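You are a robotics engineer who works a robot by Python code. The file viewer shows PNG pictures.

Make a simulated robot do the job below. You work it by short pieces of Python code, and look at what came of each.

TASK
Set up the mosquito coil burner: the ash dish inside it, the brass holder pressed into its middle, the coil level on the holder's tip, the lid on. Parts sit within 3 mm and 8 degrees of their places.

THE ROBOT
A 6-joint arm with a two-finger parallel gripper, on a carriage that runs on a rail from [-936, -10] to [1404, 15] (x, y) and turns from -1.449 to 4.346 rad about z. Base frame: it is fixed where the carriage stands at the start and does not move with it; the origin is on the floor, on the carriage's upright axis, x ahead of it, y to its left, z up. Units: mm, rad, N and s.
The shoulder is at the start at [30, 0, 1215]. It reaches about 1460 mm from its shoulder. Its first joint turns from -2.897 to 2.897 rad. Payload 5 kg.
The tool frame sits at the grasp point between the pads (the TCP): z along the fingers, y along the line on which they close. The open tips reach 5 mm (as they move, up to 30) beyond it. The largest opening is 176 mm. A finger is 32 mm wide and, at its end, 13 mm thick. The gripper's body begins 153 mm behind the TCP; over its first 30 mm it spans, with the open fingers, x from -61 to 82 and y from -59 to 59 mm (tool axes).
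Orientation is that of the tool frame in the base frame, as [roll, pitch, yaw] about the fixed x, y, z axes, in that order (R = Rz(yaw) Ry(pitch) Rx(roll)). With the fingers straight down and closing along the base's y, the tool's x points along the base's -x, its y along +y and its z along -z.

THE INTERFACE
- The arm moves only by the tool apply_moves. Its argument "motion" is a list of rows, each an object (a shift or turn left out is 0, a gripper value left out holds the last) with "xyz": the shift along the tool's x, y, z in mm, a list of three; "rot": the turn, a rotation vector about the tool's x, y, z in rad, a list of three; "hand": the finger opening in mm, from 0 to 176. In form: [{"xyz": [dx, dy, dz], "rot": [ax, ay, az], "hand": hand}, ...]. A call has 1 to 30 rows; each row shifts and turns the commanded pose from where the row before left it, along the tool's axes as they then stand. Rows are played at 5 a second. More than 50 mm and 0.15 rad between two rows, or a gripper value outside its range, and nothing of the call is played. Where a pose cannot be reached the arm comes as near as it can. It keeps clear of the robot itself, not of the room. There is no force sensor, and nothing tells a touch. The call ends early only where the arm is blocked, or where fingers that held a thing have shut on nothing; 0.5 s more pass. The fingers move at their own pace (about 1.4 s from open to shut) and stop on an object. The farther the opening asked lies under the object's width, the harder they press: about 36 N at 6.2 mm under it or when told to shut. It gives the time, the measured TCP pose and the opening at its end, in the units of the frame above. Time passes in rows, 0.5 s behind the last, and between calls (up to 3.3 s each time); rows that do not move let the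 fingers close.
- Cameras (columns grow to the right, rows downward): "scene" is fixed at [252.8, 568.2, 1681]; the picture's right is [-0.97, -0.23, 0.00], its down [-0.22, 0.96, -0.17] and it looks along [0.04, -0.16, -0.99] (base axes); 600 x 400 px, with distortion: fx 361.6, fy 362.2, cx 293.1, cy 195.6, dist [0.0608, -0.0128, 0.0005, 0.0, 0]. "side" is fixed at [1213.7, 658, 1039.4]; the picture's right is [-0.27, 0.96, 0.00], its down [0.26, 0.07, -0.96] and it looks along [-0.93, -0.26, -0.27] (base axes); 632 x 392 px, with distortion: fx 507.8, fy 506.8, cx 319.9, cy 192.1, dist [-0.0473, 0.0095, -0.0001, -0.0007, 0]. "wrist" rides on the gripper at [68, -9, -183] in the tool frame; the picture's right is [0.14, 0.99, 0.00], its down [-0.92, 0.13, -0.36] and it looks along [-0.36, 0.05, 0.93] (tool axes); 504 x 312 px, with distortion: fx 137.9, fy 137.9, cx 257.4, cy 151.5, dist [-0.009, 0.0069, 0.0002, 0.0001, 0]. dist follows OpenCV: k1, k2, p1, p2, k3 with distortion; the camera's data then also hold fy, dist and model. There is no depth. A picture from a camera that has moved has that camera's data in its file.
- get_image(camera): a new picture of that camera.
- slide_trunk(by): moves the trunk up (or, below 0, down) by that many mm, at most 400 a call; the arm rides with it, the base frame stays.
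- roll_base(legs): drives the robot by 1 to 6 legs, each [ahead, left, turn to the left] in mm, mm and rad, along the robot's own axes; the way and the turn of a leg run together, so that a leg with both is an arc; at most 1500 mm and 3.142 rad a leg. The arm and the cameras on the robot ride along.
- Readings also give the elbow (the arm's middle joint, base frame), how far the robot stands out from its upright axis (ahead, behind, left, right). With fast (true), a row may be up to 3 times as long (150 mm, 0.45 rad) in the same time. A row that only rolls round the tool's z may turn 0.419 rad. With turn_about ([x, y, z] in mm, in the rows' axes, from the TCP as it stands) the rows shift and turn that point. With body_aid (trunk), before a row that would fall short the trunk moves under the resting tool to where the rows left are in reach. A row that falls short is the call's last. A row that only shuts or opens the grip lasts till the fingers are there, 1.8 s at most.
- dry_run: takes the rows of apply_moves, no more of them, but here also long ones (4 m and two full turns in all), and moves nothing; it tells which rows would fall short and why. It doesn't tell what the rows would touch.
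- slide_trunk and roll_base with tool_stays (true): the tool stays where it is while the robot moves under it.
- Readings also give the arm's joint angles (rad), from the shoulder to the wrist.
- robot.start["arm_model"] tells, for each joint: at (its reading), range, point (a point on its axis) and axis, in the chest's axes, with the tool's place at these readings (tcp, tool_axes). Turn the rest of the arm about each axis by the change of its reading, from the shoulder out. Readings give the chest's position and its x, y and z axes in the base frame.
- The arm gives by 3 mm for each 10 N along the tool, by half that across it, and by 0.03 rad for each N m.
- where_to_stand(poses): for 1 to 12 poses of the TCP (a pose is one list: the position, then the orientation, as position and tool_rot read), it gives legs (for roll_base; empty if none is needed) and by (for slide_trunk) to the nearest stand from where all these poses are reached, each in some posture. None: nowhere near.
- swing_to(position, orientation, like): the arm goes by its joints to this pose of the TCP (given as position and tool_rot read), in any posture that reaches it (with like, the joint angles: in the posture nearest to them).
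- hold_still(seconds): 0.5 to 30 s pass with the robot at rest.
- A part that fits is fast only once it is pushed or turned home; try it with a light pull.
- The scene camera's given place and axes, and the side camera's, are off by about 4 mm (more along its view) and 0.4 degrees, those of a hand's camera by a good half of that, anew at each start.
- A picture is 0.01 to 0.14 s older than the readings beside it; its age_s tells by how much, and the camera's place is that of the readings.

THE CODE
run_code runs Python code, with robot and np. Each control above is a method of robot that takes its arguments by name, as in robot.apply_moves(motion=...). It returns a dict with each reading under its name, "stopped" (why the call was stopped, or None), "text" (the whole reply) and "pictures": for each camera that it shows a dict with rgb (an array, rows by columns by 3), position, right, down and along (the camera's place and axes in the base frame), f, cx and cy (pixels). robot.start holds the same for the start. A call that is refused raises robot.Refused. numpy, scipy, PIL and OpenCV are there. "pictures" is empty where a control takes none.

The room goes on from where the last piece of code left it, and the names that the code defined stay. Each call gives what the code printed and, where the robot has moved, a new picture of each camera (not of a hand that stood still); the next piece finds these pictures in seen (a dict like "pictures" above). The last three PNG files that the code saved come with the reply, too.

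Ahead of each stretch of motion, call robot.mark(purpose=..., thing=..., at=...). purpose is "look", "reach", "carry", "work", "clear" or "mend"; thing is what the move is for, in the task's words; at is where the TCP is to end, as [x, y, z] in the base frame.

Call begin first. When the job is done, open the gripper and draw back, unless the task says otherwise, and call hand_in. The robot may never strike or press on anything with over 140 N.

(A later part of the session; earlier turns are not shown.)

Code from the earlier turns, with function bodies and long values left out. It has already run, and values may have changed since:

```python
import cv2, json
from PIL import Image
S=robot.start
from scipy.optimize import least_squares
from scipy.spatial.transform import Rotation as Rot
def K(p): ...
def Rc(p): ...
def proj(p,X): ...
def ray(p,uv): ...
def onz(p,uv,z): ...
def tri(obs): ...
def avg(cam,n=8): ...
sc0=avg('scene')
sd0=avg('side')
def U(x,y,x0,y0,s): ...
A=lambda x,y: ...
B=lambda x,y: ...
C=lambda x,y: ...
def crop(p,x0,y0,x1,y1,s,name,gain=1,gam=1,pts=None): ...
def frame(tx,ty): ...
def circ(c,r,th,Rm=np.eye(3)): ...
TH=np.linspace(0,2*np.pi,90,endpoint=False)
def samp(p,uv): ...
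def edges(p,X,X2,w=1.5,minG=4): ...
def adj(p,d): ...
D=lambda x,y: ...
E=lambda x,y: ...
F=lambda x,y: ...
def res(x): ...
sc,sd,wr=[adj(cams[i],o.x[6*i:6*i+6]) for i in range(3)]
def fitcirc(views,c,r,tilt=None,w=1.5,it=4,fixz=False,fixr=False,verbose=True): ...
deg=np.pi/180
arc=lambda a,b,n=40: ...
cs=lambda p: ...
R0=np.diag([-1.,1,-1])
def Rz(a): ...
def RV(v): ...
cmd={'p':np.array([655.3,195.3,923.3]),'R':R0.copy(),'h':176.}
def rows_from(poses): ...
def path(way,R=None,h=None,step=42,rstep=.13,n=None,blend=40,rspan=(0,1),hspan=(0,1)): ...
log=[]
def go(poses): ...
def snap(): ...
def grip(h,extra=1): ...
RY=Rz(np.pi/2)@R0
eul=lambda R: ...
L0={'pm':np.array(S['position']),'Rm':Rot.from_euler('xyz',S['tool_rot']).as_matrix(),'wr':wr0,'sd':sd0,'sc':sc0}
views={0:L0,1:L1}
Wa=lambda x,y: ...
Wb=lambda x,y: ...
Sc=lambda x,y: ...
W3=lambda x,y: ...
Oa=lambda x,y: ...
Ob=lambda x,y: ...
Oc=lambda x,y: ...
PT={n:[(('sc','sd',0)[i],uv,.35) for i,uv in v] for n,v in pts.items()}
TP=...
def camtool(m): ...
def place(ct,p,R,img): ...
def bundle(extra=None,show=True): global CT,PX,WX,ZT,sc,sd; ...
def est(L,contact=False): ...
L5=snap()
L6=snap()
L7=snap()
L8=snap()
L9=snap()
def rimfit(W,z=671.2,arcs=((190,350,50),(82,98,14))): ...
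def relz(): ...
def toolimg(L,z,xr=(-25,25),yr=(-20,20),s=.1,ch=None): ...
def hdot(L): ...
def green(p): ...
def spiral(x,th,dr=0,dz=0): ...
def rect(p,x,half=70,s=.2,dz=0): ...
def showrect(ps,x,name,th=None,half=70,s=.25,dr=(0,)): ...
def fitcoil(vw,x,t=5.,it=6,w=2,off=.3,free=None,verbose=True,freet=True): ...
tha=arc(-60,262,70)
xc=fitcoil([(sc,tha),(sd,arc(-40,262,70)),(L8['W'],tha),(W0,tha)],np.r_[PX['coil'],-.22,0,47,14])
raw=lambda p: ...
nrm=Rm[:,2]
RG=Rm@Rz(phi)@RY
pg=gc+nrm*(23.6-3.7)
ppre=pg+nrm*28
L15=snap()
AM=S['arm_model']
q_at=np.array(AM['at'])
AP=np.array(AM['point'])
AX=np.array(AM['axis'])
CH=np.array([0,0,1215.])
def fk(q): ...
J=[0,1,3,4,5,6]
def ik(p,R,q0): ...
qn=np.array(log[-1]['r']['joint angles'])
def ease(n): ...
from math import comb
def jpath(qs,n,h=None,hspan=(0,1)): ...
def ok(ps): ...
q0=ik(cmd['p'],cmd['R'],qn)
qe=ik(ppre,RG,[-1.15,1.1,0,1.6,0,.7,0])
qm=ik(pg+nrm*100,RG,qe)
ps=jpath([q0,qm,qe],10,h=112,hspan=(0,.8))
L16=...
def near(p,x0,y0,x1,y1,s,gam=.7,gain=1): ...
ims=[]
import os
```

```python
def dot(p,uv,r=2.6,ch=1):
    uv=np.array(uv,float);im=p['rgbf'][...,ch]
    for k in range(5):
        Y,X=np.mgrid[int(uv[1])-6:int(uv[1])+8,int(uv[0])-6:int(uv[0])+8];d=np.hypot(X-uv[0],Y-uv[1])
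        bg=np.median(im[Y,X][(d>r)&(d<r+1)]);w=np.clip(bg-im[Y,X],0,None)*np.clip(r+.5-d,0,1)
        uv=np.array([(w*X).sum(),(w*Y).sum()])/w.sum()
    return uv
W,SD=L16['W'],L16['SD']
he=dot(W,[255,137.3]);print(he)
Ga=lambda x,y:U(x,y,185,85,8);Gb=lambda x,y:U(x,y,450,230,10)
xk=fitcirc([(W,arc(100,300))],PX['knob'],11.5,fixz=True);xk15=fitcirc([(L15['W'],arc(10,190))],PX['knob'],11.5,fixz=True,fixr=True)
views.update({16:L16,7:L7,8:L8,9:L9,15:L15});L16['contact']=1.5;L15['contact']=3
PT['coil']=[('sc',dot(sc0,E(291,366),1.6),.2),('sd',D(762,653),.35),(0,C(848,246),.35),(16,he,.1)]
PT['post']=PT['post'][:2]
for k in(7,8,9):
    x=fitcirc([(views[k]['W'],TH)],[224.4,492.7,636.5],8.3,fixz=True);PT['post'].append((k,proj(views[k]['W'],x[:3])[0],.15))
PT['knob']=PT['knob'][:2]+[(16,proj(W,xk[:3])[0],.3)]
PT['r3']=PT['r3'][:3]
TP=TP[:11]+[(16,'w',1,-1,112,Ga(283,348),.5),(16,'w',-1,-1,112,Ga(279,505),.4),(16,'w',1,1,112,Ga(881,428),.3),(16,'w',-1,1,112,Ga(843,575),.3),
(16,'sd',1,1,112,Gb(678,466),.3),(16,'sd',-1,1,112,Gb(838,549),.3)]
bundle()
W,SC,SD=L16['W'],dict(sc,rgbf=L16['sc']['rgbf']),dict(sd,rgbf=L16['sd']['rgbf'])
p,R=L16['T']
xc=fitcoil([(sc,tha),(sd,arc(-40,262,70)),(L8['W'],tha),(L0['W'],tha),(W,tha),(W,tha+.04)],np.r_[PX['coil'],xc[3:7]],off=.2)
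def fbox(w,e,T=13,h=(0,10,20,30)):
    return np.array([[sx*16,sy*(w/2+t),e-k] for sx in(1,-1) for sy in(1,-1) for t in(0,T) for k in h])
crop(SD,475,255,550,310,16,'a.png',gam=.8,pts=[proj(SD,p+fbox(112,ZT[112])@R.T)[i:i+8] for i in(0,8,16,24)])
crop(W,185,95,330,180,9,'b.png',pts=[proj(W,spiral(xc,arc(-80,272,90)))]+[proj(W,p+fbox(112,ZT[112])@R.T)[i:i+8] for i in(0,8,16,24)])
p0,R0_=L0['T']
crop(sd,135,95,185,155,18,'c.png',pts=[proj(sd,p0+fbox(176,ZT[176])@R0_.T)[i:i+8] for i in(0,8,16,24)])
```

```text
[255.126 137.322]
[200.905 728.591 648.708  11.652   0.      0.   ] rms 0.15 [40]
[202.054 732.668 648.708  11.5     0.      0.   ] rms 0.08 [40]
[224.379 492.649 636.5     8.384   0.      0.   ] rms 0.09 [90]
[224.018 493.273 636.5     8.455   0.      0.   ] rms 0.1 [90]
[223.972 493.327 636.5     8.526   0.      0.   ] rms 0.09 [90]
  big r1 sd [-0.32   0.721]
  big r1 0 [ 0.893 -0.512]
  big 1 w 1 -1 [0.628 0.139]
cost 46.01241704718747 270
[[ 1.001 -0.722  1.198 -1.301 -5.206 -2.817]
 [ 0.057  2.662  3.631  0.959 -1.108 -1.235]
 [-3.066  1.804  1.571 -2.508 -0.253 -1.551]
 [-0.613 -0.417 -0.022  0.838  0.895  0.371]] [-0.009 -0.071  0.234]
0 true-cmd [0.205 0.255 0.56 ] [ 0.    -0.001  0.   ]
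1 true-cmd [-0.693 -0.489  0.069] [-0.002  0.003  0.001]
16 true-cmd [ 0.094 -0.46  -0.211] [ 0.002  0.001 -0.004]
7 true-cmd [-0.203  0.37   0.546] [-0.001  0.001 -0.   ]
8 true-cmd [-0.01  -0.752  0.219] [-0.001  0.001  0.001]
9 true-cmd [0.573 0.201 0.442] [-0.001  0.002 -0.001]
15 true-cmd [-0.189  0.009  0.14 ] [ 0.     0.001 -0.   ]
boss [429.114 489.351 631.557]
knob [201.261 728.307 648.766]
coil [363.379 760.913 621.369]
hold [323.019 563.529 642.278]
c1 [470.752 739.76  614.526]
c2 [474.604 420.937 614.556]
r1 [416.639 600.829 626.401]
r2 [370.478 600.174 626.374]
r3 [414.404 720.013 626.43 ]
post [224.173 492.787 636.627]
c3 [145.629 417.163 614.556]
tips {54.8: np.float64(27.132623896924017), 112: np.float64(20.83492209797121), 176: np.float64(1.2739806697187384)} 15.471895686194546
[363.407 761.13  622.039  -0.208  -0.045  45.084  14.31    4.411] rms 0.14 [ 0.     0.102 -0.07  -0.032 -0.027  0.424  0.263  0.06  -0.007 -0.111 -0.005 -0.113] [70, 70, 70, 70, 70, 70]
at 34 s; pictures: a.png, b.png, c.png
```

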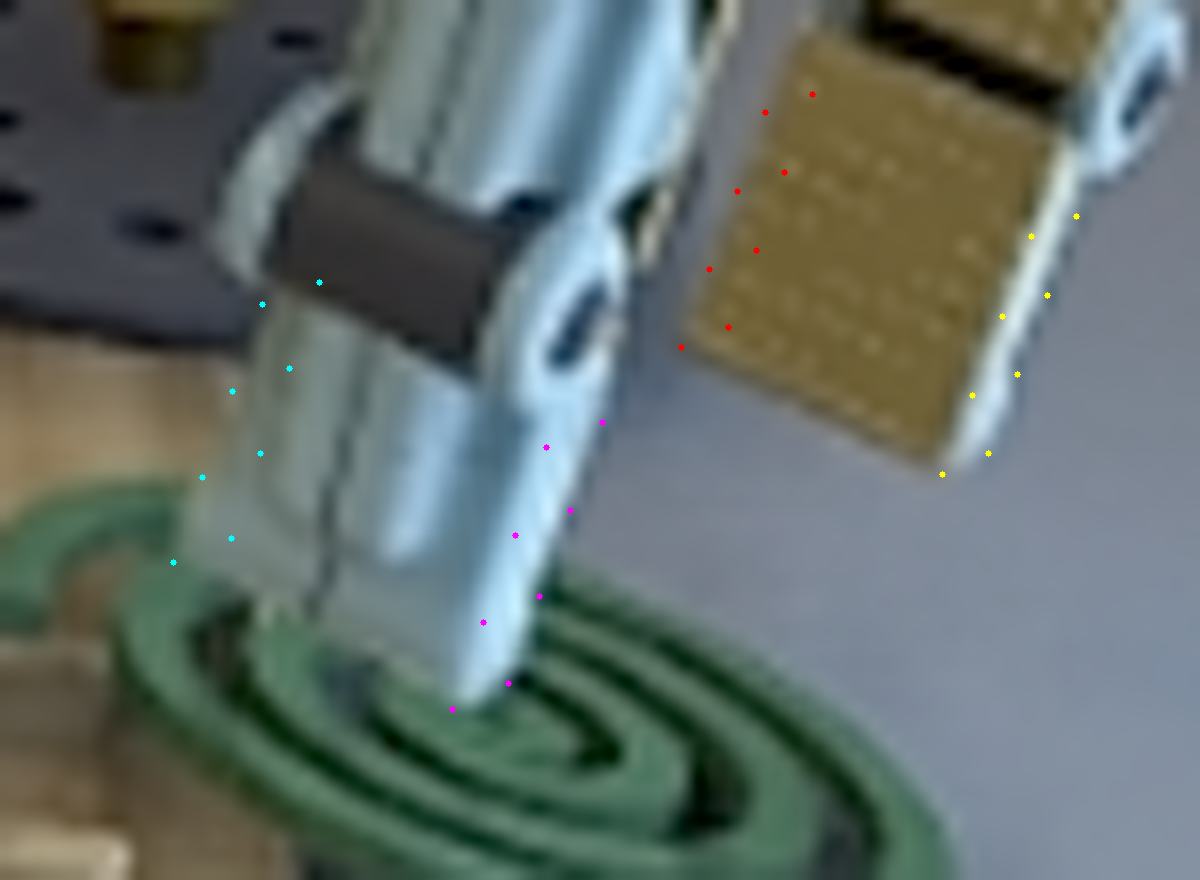

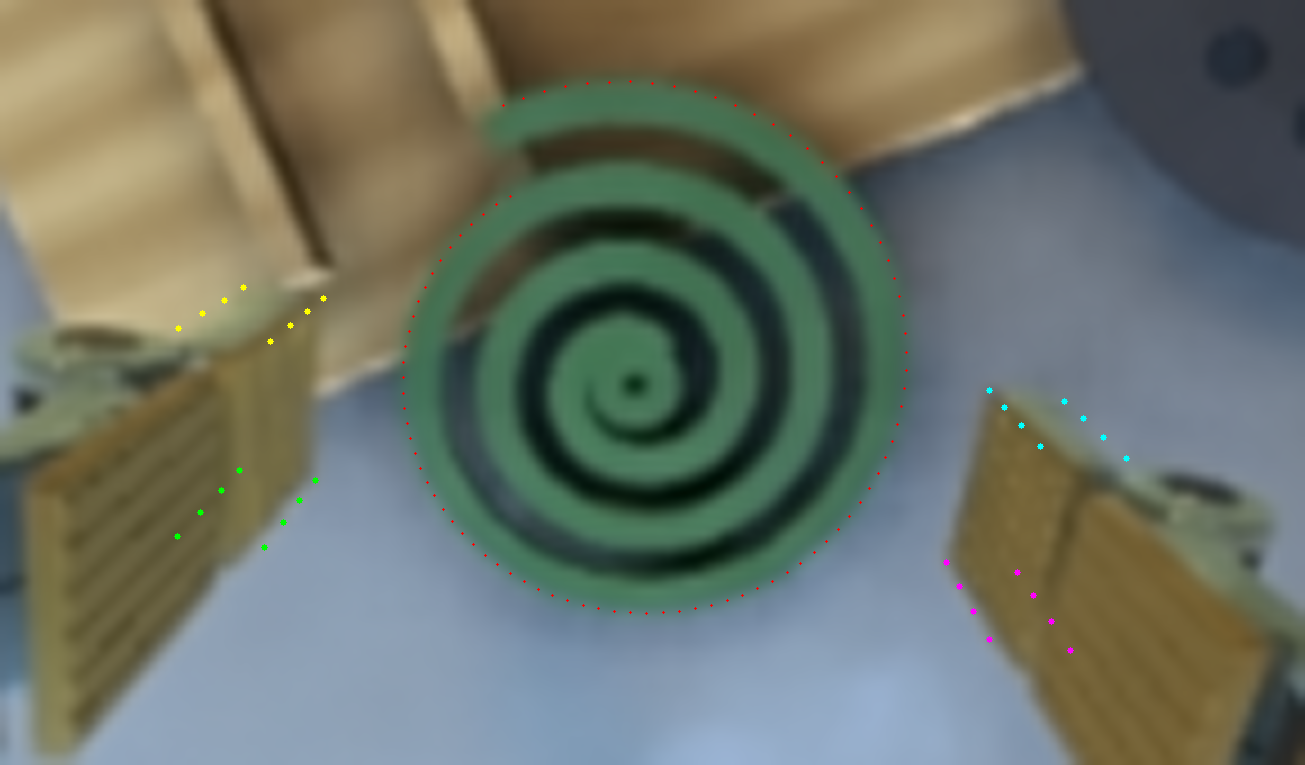

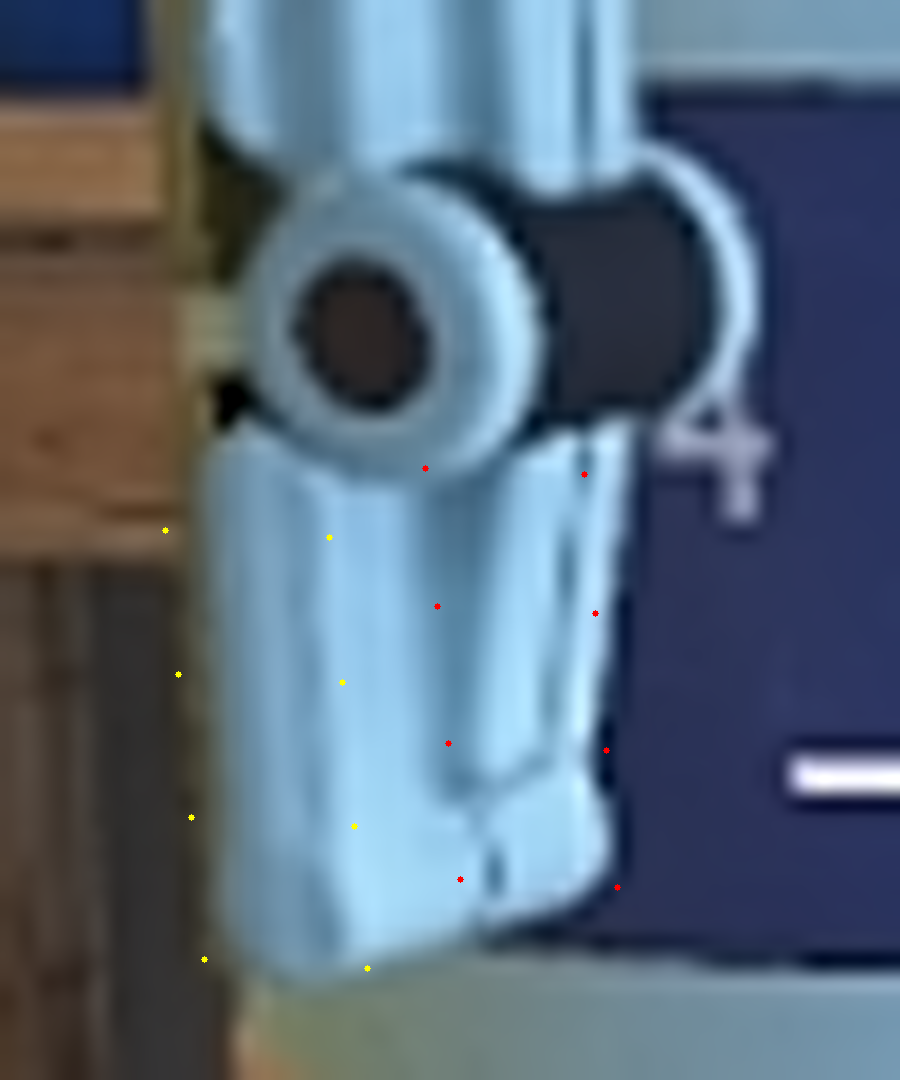

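```python
ww=np.array([176,112,54.8,42.8,22]);ee=np.array([1.27,20.83,27.13,27.2,26.9])
o=least_squares(lambda a:(a[0]+np.sqrt(a[1]**2-((ww-a[2])/2)**2)-a[1]-ee)*[1,1,1,1,.5],[27,100,40]);ea=o.x;print(ea,o.fun)
ext=lambda w:ea[0]+np.sqrt(ea[1]**2-((w-ea[2])/2)**2)-ea[1]
print(ext(92.7),ext(103))
xcc=xc.copy();xcc[:3]=[363.4,761.0,621.7]
phi=-58*deg
Rm=frame(xc[3],xc[4]);nrm=Rm[:,2];RG=Rm@Rz(phi)@RY
gc=xcc[:3]+RG[:,1]*3.58
g=np.arctan(RG[2,0]/RG[2,2]);RG=RG@RV([0,g*.85,0]);print('gamma',g)
b=.012
RG=RG@RV([-b,0,0]);print(RG)
ZTAB=606.6
pg=gc-nrm*1.5-RG[:,2]*(ext(92.7)-1.5)
low=(pg+RG@[0,46.35+10,ext(92.7)])[2]
pg=pg+RG[:,2]*((low-ZTAB)/-RG[2,2]);print('pg',pg,low)
def incoil(P):return (P-xcc[:3])@Rm
for w in(103,92.7):
    Pf=pg+fbox(w,ext(w),h=(0,))@RG.T
    print(w);print(np.c_[Pf,incoil(Pf)])
Pf=pg+fbox(103,ext(103),h=(0,))@RG.T;Pg=pg+fbox(92.7,ext(92.7),h=(0,))@RG.T
crop(W,195,85,315,180,10,'a.png',pts=[proj(W,Pf),proj(W,Pg)])
print(ik(pg,RG,qe))
xbi=fitcirc([(L15['W'],arc(150,390,100))],[224.3,492.7,671.2],64,fixz=True,w=1);xbi=fitcirc([(L15['W'],arc(150,390,100))],[224.3,492.7,671.2],68,fixz=True,w=1)
xbi=fitcirc([(L7['W'],arc(180,360,100)),(L7['W'],arc(80,100,15))],[224.3,492.7,671.2],64,fixz=True,w=1);xbi=fitcirc([(L7['W'],arc(180,360,100)),(L7['W'],arc(80,100,15))],[224.3,492.7,671.2],68,fixz=True,w=1)
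```

```text
[ 27.287 100.231  41.261] [-0.001  0.009 -0.072  0.084 -0.039]
23.930656861585376 22.414625022892764
gamma -0.07317158162275907
[[-0.845 -0.527  0.091]
 [-0.534  0.829 -0.164]
 [ 0.011 -0.187 -0.982]]
pg [359.624 767.182 640.663] 607.4902599129961
103
[[321.026 797.663 609.17  -42.72   38.263  -2.766]
 [314.181 808.443 606.734 -49.617  49.282  -2.611]
 [375.26  712.251 628.467  11.923 -49.039  -4.   ]
 [382.105 701.47  630.903  18.82  -60.058  -4.156]
 [348.074 814.76  608.826 -15.635  55.188  -0.777]
 [341.229 825.54  606.39  -22.531  66.206  -0.622]
 [402.308 729.347 628.123  39.008 -32.114  -2.011]
 [409.153 718.567 630.559  45.905 -43.133  -2.167]]
92.7
[[323.876 793.144 608.646 -39.917  33.963  -4.341]
 [317.031 803.924 606.21  -46.814  44.982  -4.185]
 [372.687 716.273 626.014   9.261 -44.608  -5.451]
 [379.532 705.492 628.449  16.158 -55.627  -5.607]
 [350.924 810.24  608.301 -12.832  50.888  -2.352]
 [344.079 821.021 605.866 -19.729  61.907  -2.196]
 [399.735 733.369 625.669  36.346 -27.684  -3.462]
 [406.58  722.589 628.105  43.243 -38.703  -3.618]]
[-1.222  1.256  0.     1.441 -0.26   0.585  0.884]
[225.316 493.487 671.2    64.085   0.      0.   ] rms 0.19 [72]
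[225.285 493.462 671.2    68.256   0.      0.   ] rms 0.1 [100]
[224.064 492.98  671.2    63.743   0.      0.   ] rms 0.17 [94, 15]
[224.131 492.926 671.2    67.84    0.      0.   ] rms 0.11 [100, 15]
at 34 s; pictures: a.png
```

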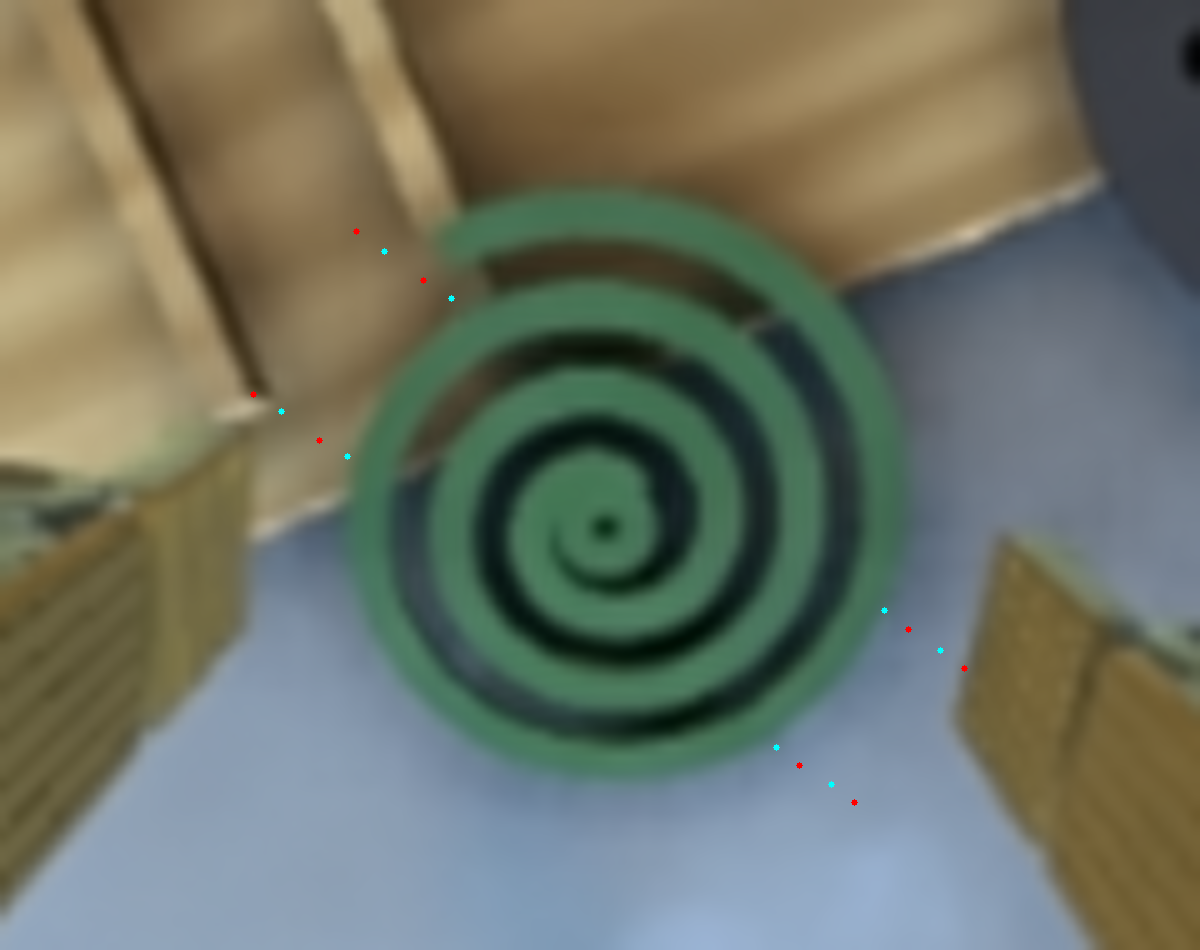

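```python
pgc=pg+[0,.4,0]
ps=path([pgc-RG[:,2]*12,pgc],R=RG,h=103,n=8,rspan=(0,.65),hspan=(0,.6),blend=6)
if ok(ps):
    robot.mark(purpose='reach',thing='coil',at=pgc.tolist())
    go(ps)
    L17=snap()
    def est(L,contact=False):
        q=L['wr'];cn=camtool(np.array([-.613,-.417,-.02,.00084,.0009,.00037]))
        pf,Rf=fk(L['r']['joint angles'])
        R2=Rc(q).T@Rc(cn);Rs=[L['Rm'],R2];w=[1,1]
        R=Rot.from_matrix(np.array(Rs)).mean(w).as_matrix()
        p2=q['position']-R@cn['position']
        p=(L['pm']+p2)/2 if contact else (L['pm']+p2+L['p'])/3
        L['T']=(p,R);L['W']=place(CT,p,R,q);print('pm-cmd',L['pm']-L['p'],'cam-cmd',p2-L['p'],'fk-cmd',pf-L['p'],'rot',Rot.from_matrix(R@L['R'].T).as_rotvec())
        for k,c in(('sc',sc),('sd',sd)):
            z=dict(c);z['rgb']=L[k]['rgb'];z['rgbf']=L[k]['rgbf'];L[k.upper()]=z
        return L['W'],L['SC'],L['SD']
    W,SC,SD=est(L17,True);p,R=L17['T']
    he=dot(W,proj(W,xcc[:3])[0]);print(onz(W,he,621.7))
    Pf=p+fbox(103,ext(103),h=(0,))@R.T;print(np.c_[Pf,incoil(Pf)])
    crop(W,195,90,325,190,9,'a.png',pts=[proj(W,spiral(xcc,arc(-80,275,90))),proj(W,xcc[:3])])
    crop(SD,465,265,550,330,14,'b.png',gam=.8,pts=[proj(SD,Pf)])
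```

```text
every row is in reach 4.4 0.119
t 35.5 stopped None pos [358.2, 768.5, 642.4] err [-1.424  0.918  1.737] roterr [ 0.003  0.003 -0.   ] w 103.1 chest z 1215.1
pm-cmd [-1.424  0.918  1.737] cam-cmd [-0.72   0.114  2.49 ] fk-cmd [-0.7    0.588  2.198] rot [ 0.002  0.003 -0.   ]
[[363.7   761.433 621.7  ]]
[[319.883 798.66  611.45  -43.755  38.762  -0.28 ]
 [313.035 809.448 609.057 -50.653  49.779  -0.082]
 [374.145 713.191 630.416  10.9   -48.527  -1.851]
 [380.994 702.404 632.81   17.799 -59.544  -2.049]
 [346.934 815.752 611.078 -16.668  55.687   1.68 ]
 [340.086 826.539 608.684 -23.567  66.704   1.878]
 [401.196 730.282 630.043  37.987 -31.602   0.109]
 [408.044 719.495 632.437  44.886 -42.619  -0.089]]
at 36 s; pictures: scene, wrist, side, a.png, b.png
```

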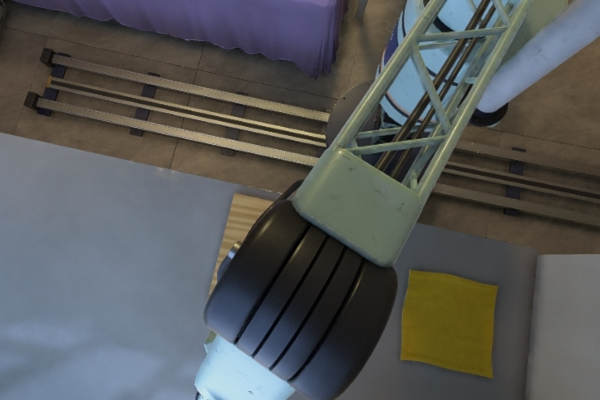

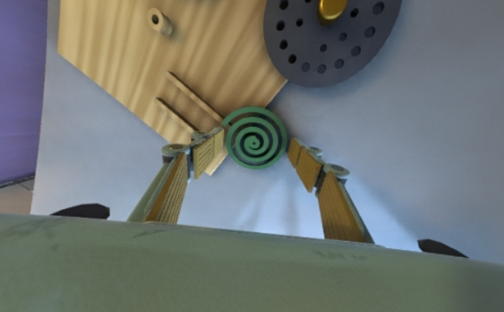

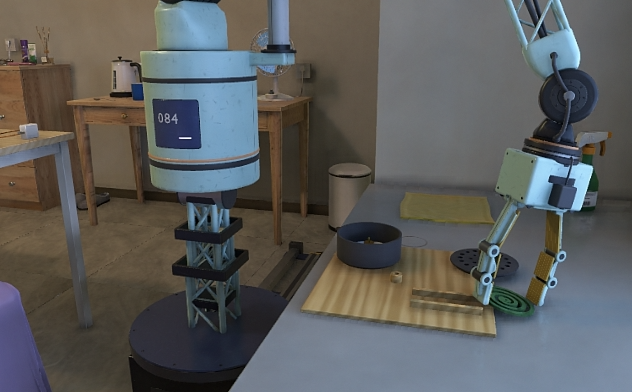

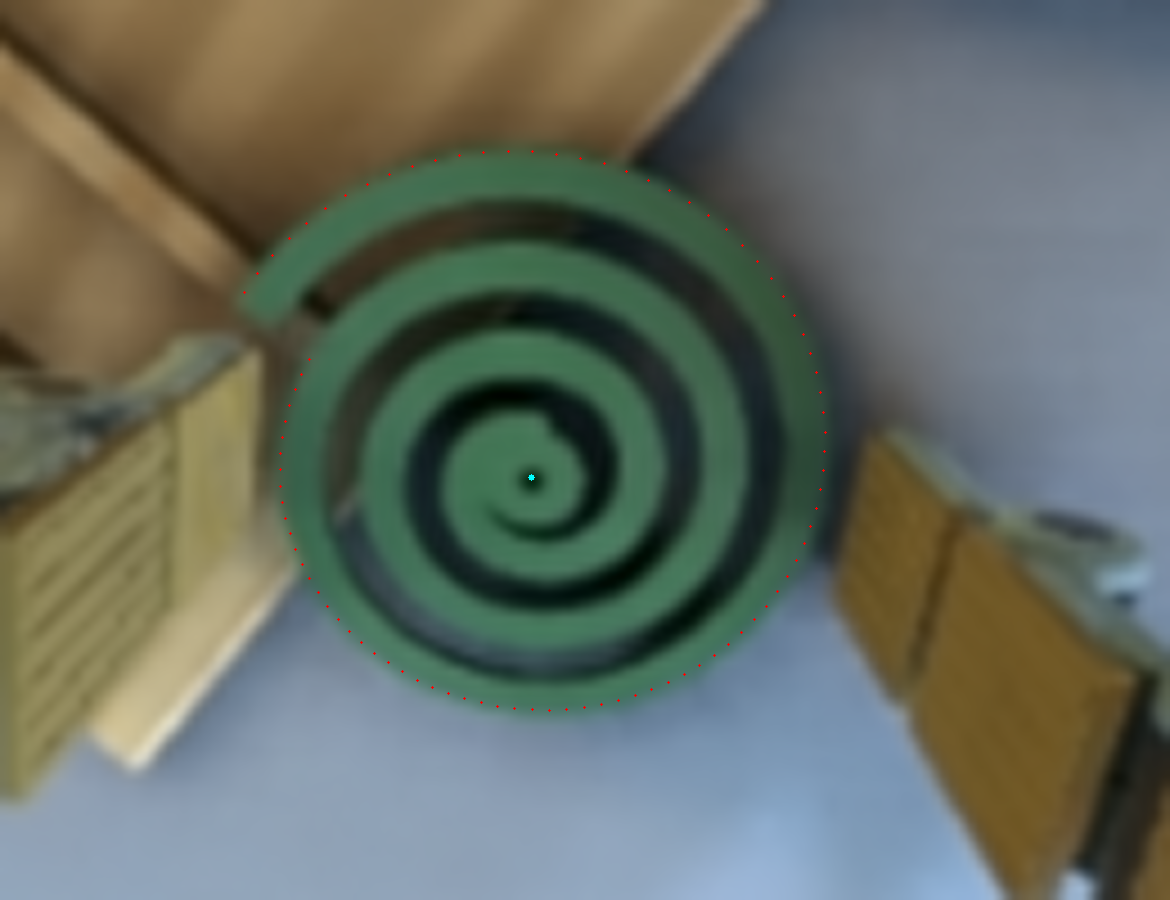

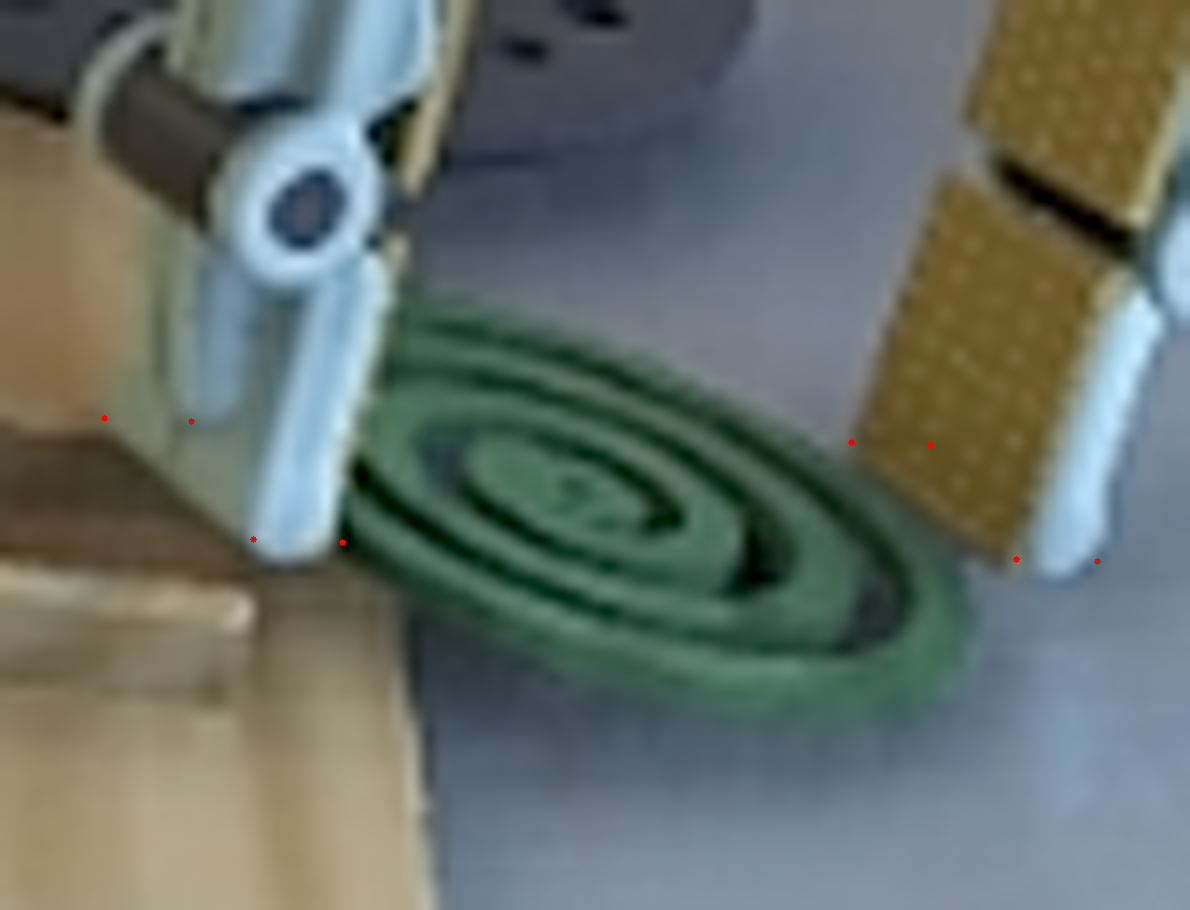

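```python
Hb=lambda x,y:U(x,y,465,265,14)
def padfit(L,w,SDv,edgesl):
    p,R=L['T'];out=[]
    for a,b in edgesl:
        a=np.array(a,float);b=np.array(b,float);t=np.linspace(0,1,14)[:,None];X=a+(b-a)*t
        e,n,okk=edges(SDv,p+X@R.T,p+(X+(b-a)*.01)@R.T,1.6)
        d=((e-proj(SDv,p+X@R.T))*n).sum(1)[okk];out.append((np.median(d).round(2),n.mean(0).round(2),int(okk.sum())))
    return out
for L,w in((L16,112),(L17,103)):
    e=ext(w);SDv=dict(sd,rgbf=L['sd']['rgbf'])
    print(padfit(L,w,SDv,[([12,w/2,e],[-12,w/2,e]),([15.5,w/2,e-4],[15.5,w/2,e-32]),([-15.5,w/2,e-4],[-15.5,w/2,e-32])]))
    # knuckle dots
    p,R=L['T']
    for sy in(-1,1):
        for hz in(43,88):
            X=p+R@[-19,sy*(w/2+14.5),e-hz];uv=proj(SDv,X)[0];d=dot(SDv,uv,3.2 if L is L17 else 2.6,2)
            rr=R.T@ray(SDv,d)[0];o_=R.T@(SDv['position']-p);Y=o_+rr*(-19-o_[0])/rr[0]
            print('  knuckle',sy,hz,d-uv,'y',(abs(Y[1])-w/2).round(2),'h',(e-Y[2]).round(2))
# spiral depth from the wrist camera, all turns, both edges
def fitspiral(p,x,free,th=arc(-700,268,330),bw=8.,it=4,verbose=True):
    x=np.r_[x[:7],bw];free=np.array(free,bool)
    q=dict(p);im=p['rgbf'];q['rgbf']=np.stack([(im[...,1]-(im[...,0]+im[...,2])/2)*3]*3,-1)
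    for k in range(it):
        ob=[]
        for s in(0,1):
            e,n,okk=edges(q,spiral(x,th,-s*x[7]),spiral(x,th+.01,-s*x[7]),1.6);ob.append((s,th[okk],e[okk],n[okk]))
        def f(y):
            z=x.copy();z[free]=y
            return np.concatenate([((proj(p,spiral(z,t,-s*z[7]))-e)*n).sum(1) for s,t,e,n in ob])
        o=least_squares(f,x[free],loss='soft_l1',f_scale=.2,x_scale='jac');x[free]=o.x
    if verbose:print(x,'rms',np.sqrt(np.mean(o.fun**2)).round(2),len(o.fun))
    return x
a16=fitspiral(L16['W'],xcc,[1,1,0,1,1,1,1,1]);a17=fitspiral(L17['W'],xcc,[1,1,0,1,1,1,1,1])
b17=fitspiral(L17['W'],a16,[1,1,1,0,0,0,0,1])
showrect([L16['W'],L17['W']],a17,'a.png',arc(-760,275,300),dr=(0,-a17[7]),half=62,s=.2)
```

```text
[(np.float64(-0.4), array([ 0.44, -0.9 ]), 14), (np.float64(0.1), array([-0.94, -0.34]), 14), (np.float64(-0.3), array([-0.94, -0.35]), 14)]
  knuckle -1 43 [ 3.303 -1.487] y 2.24 h 43.22
  knuckle -1 88 [-2.002  2.042] y 19.97 h 85.35
  knuckle 1 43 [ 0.292 -1.527] y 12.94 h 46.31
  knuckle 1 88 [ 4.479 -0.753] y 38.31 h 86.2
[(np.float64(-0.6), array([ 0.58, -0.82]), 12), (np.float64(0.1), array([-0.96, -0.29]), 14), (np.float64(-0.9), array([-0.95, -0.3 ]), 13)]
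  knuckle -1 43 [-1.9   -0.725] y 18.66 h 44.13
  knuckle -1 88 [0.045 2.851] y 12.83 h 83.08
  knuckle 1 43 [ 0.504 -0.225] y 15.46 h 43.47
  knuckle 1 88 [ 2.053 -3.005] y 16.94 h 93.73
[363.3   760.692 621.7    -0.202  -0.048  45.284  14.031   7.696] rms 0.13 660
[363.438 761.357 621.7    -0.196  -0.044  45.789  14.142   7.893] rms 0.17 660
[362.621 761.337 623.99   -0.202  -0.048  45.284  14.031   7.786] rms 0.17 660
at 36 s; pictures: a.png
```

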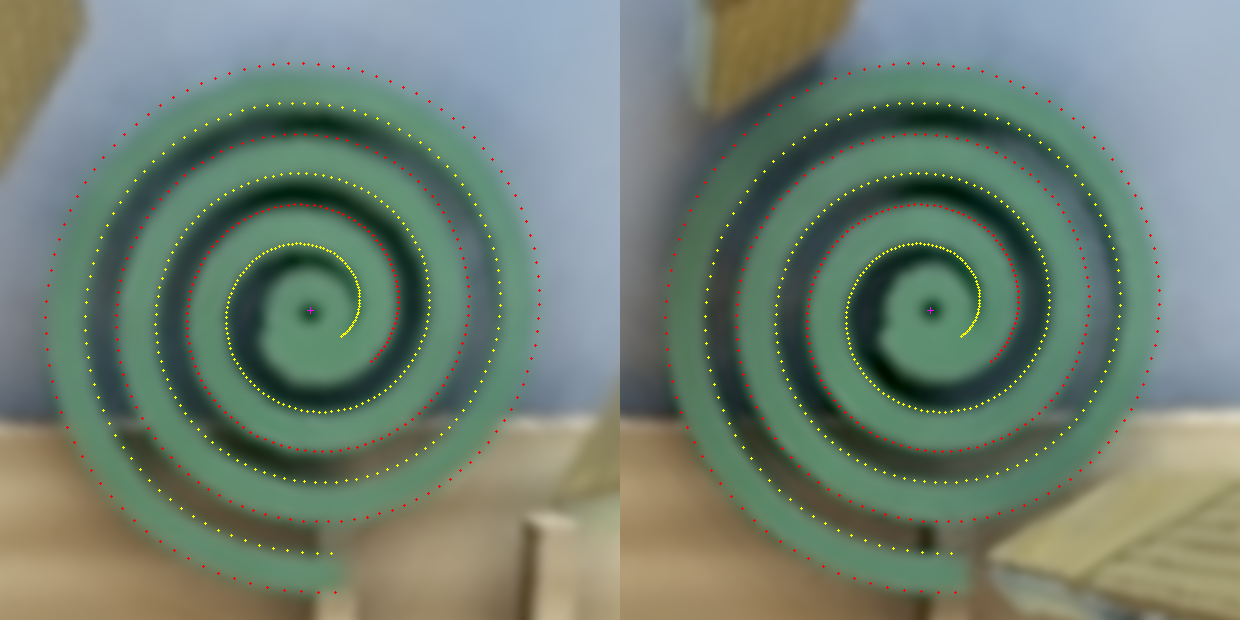

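```python
p,R=L17['T'];ht=R.T@(b17[:3]-p);print('hole in tool',ht,R.T@(a17[:3]-p))
tgt=cmd['p']+RG@[ht[0]*.8,(ht[1]+3.5),0.7]
go([(tgt,RG,97),(tgt,RG,90),(tgt,RG,None)])
L18=snap();W,SC,SD=est(L18,True);p,R=L18['T']
b18=fitspiral(W,a16,[1,1,1,0,0,0,0,1]);print('hole in tool',R.T@(b18[:3]-p))
b18=fitspiral(W,b18,[1,1,1,1,1,0,0,1]);print('hole in tool',R.T@(b18[:3]-p))
crop(W,195,90,325,190,9,'a.png',pts=[proj(W,spiral(b18,arc(-80,275,90))),proj(W,b18[:3])])
crop(SD,465,265,550,330,14,'b.png',gam=.8)
```

```text
hole in tool [-0.048 -4.295 19.918] [-0.775 -4.286 22.239]
t 36.9 stopped None pos [358.7, 767.5, 642.3] err [-1.439  0.671  2.176] roterr [0.007 0.004 0.005] w 93.3 chest z 1215.1
pm-cmd [-1.439  0.671  2.176] cam-cmd [0.367 0.183 2.218] fk-cmd [-0.343  1.331  3.212] rot [0.007 0.004 0.005]
[363.041 760.568 622.887  -0.202  -0.048  45.284  14.031   7.816] rms 0.24 660
hole in tool [ 0.508 -3.875 20.468]
[363.083 760.525 622.835  -0.194  -0.042  45.284  14.031   7.812] rms 0.24 660
hole in tool [ 0.495 -3.923 20.53 ]
at 37 s; pictures: scene, wrist, side, a.png, b.png
```

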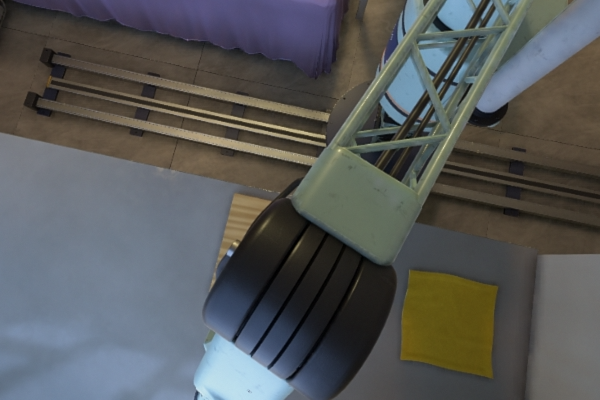

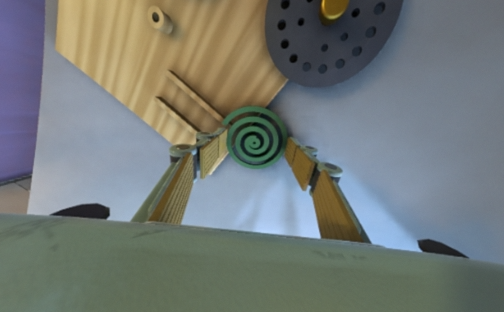

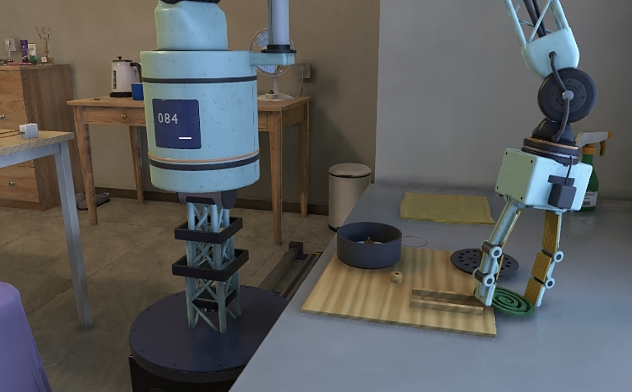

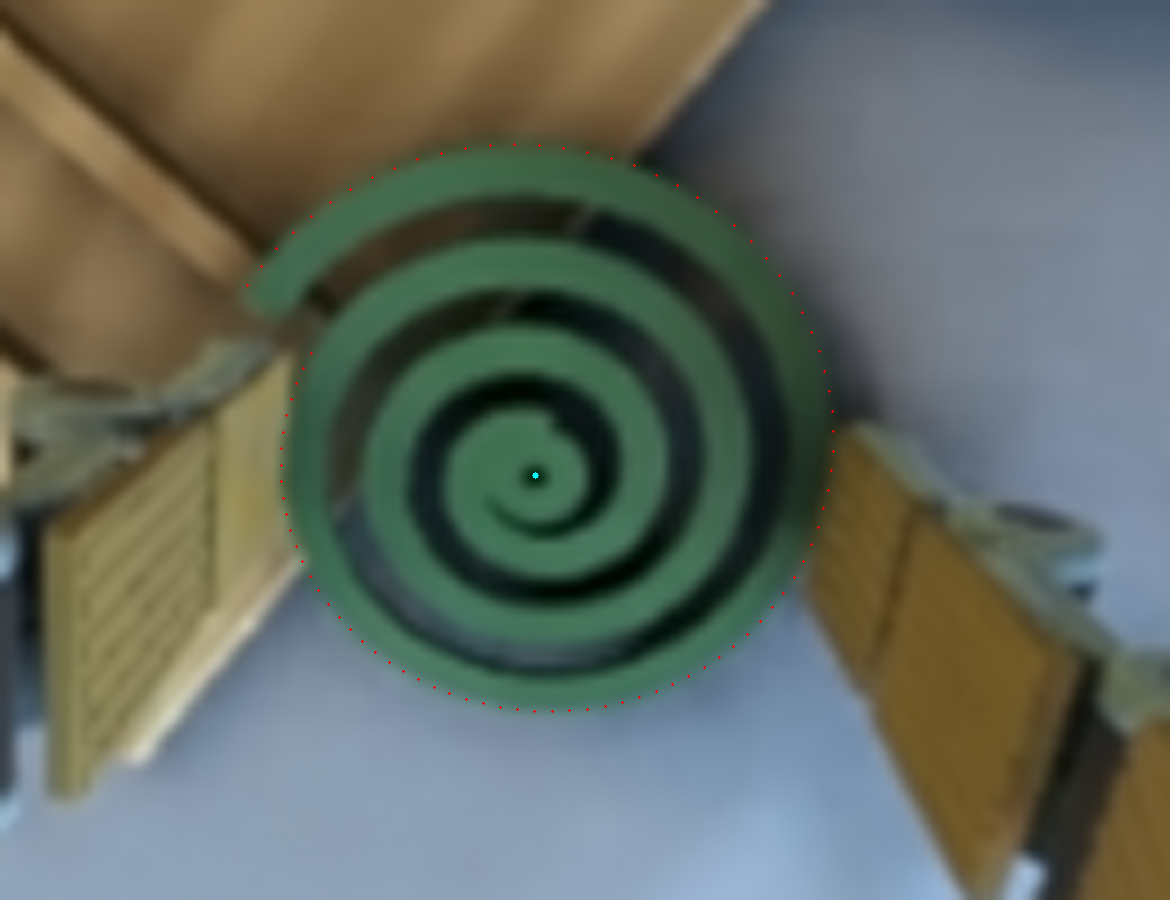

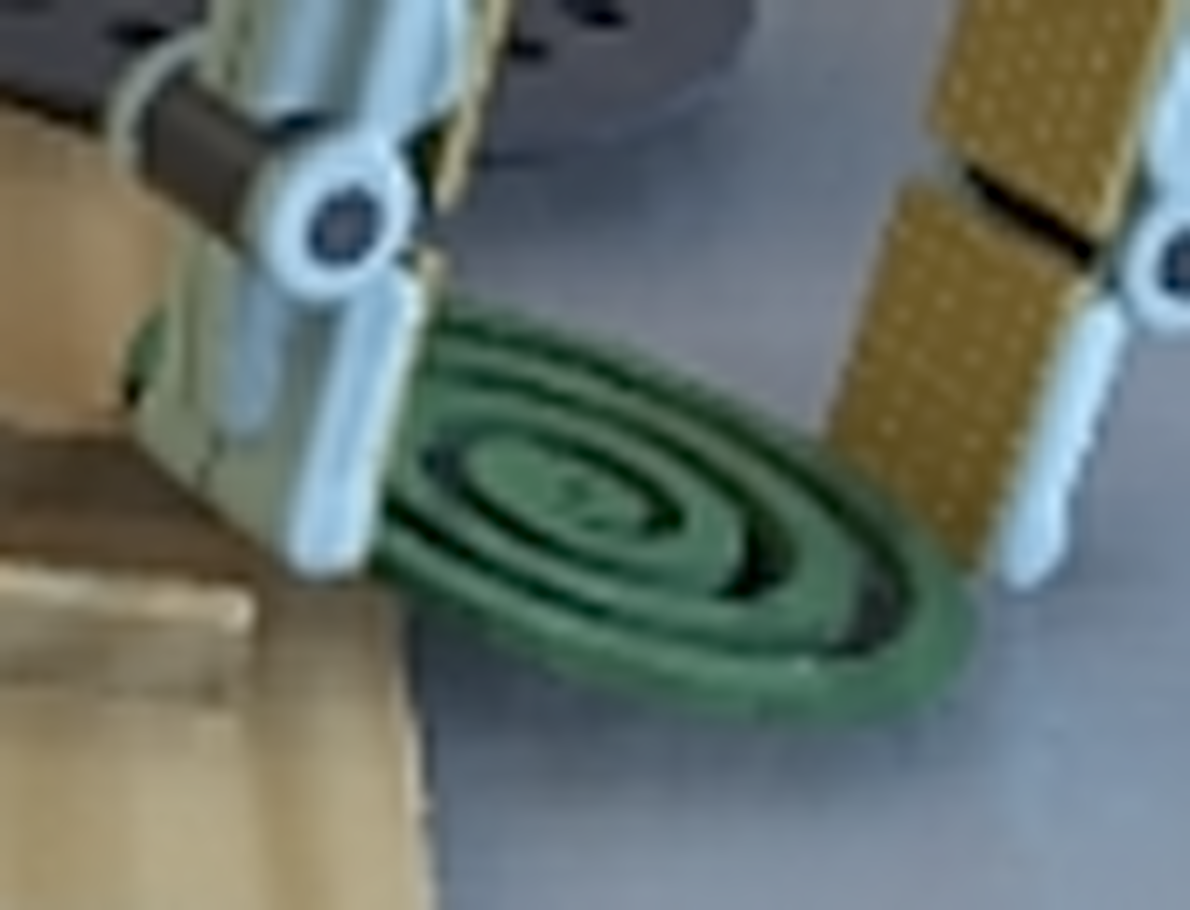

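```python
HT=np.array([.5,-3.9,20.5]);PIN=np.array([224.4,492.8,660.6])
RP0=Rz(10*deg)@R0
RP=RP0@RV([-4*deg,0,0]);print(RP)
pa=np.array([PIN[0],PIN[1],688])-RP@(HT+[0,0,4.5])
robot.mark(purpose='carry',thing='coil',at=(pa-[0,0,30]).tolist())
r=go(path([cmd['p']+[0,0,16]],n=4))
L19=snap();W,SC,SD=est(L19,True);p,R=L19['T']
x=b18.copy();x[:3]=p+R@HT
b19=fitspiral(W,x,[1,1,1,1,1,0,0,1]);h19=R.T@(b19[:3]-p);print('hole in tool',h19,'normal in tool',R.T@frame(*b19[3:5])[:,2])
q0=ik(cmd['p'],cmd['R'],r['joint angles']);q1=ik(cmd['p']+[0,0,110],cmd['R'],q0)
q3=ik(pa,RP,[-1.19,1.0,0,2.3,0,-.3,1.1]);q2=ik(pa+[0,0,60],RP,q3)
ps=jpath([q0,q1,q2,q3],16)
for P,Q,h in ps:
    c=P+Q@(HT+[0,0,4.5]);print(c,np.hypot(*(c-PIN)[:2]).round(),(c[2]-60*np.hypot(*Q[:2,2])).round())
print(q3)
good=ok(ps)
```

```text
[[-0.985 -0.173 -0.012]
 [-0.174  0.982  0.069]
 [ 0.     0.07  -0.998]]
t 38.1 stopped None pos [358.0, 768.0, 655.8] err [-2.139  1.171 -0.324] roterr [-0.001  0.002  0.004] w 93.3 chest z 1215.1
pm-cmd [-2.139  1.171 -0.324] cam-cmd [-1.398  0.202  1.193] fk-cmd [-1.482 -0.399 -0.873] rot [-0.     0.003  0.004]
[362.177 760.58  635.886  -0.19   -0.062  45.284  14.031   7.482] rms 0.18 660
hole in tool [ 0.251 -3.906 21.786] normal in tool [-0.037  0.007 -0.999]
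[364.08  759.329 638.935] 301.0 628.0
[362.911 757.249 652.495] 299.0 641.0
[357.665 747.539 669.24 ] 287.0 659.0
[347.21  727.999 681.519] 265.0 673.0
[335.141 705.439 687.715] 240.0 680.0
[322.794 682.403 691.108] 214.0 685.0
[310.366 659.241 693.369] 187.0 689.0
[297.925 636.033 695.25 ] 161.0 692.0
[285.511 612.803 697.107] 135.0 695.0
[273.167 589.564 699.083] 108.0 698.0
[260.933 566.309 701.144] 82.0 700.0
[248.85  543.002 702.994] 56.0 701.0
[237.547 520.696 703.654] 31.0 701.0
[229.293 503.813 701.286] 12.0 698.0
[224.996 494.425 694.175] 2.0 690.0
[224.4 492.8 688. ] 0.0 684.0
[-1.173  1.026  0.     2.353 -0.129 -0.298  1.123]
every row is in reach 26.7 0.041
at 38 s; pictures: scene, wrist, side
```

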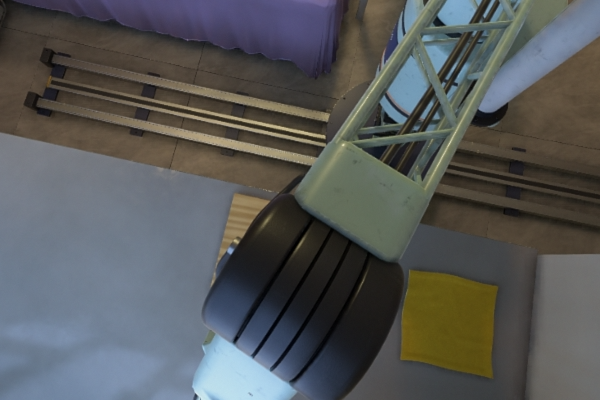

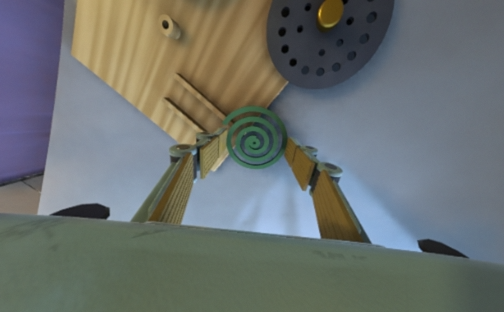

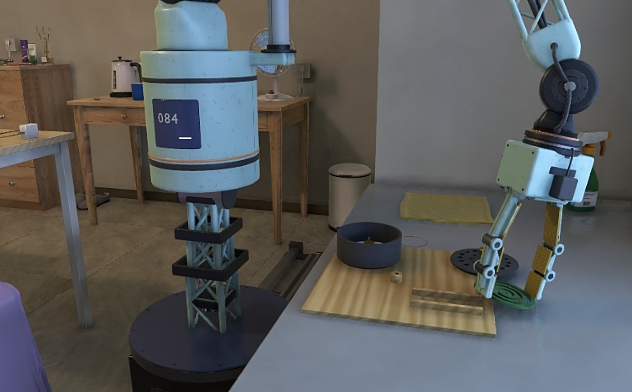

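```python
for L in(L18,L19):
    p,R=L['T'];print('hole px',dot(L['W'],proj(L['W'],p+R@HT)[0]))
    x=xcc.copy();x[:3]=p+R@HT;x[5:7]=[45.3,14.03]
    y=fitcoil([(L['SD'],arc(-25,90)),(L['SD'],arc(150,215))],x,4.5,free=[0,1,1,1,1,0,0,0],off=.01)
    print(' centre',R.T@(y[:3]-p),'normal',R.T@frame(*y[3:5])[:,2])
crop(L19['W'],195,90,325,190,9,'a.png')
crop(L19['SD'],465,256,550,321,14,'b.png',gam=.8)
```

```text
hole px [253.852 142.476]
[363.063 760.793 622.167  -0.227  -0.037  45.3    14.03    4.5  ] rms 0.28 [ 0. -0. -0.  0.] [39, 35]
 centre [ 0.36  -3.571 21.144] normal [-0.08   0.031 -0.996]
hole px [253.852 142.526]
[361.849 760.521 634.769  -0.202  -0.053  45.3    14.03    4.5  ] rms 0.15 [-0. -0.  0.  0.] [40, 30]
 centre [ 0.545 -3.573 22.863] normal [-0.051  0.012 -0.999]
at 38 s; pictures: a.png, b.png
```

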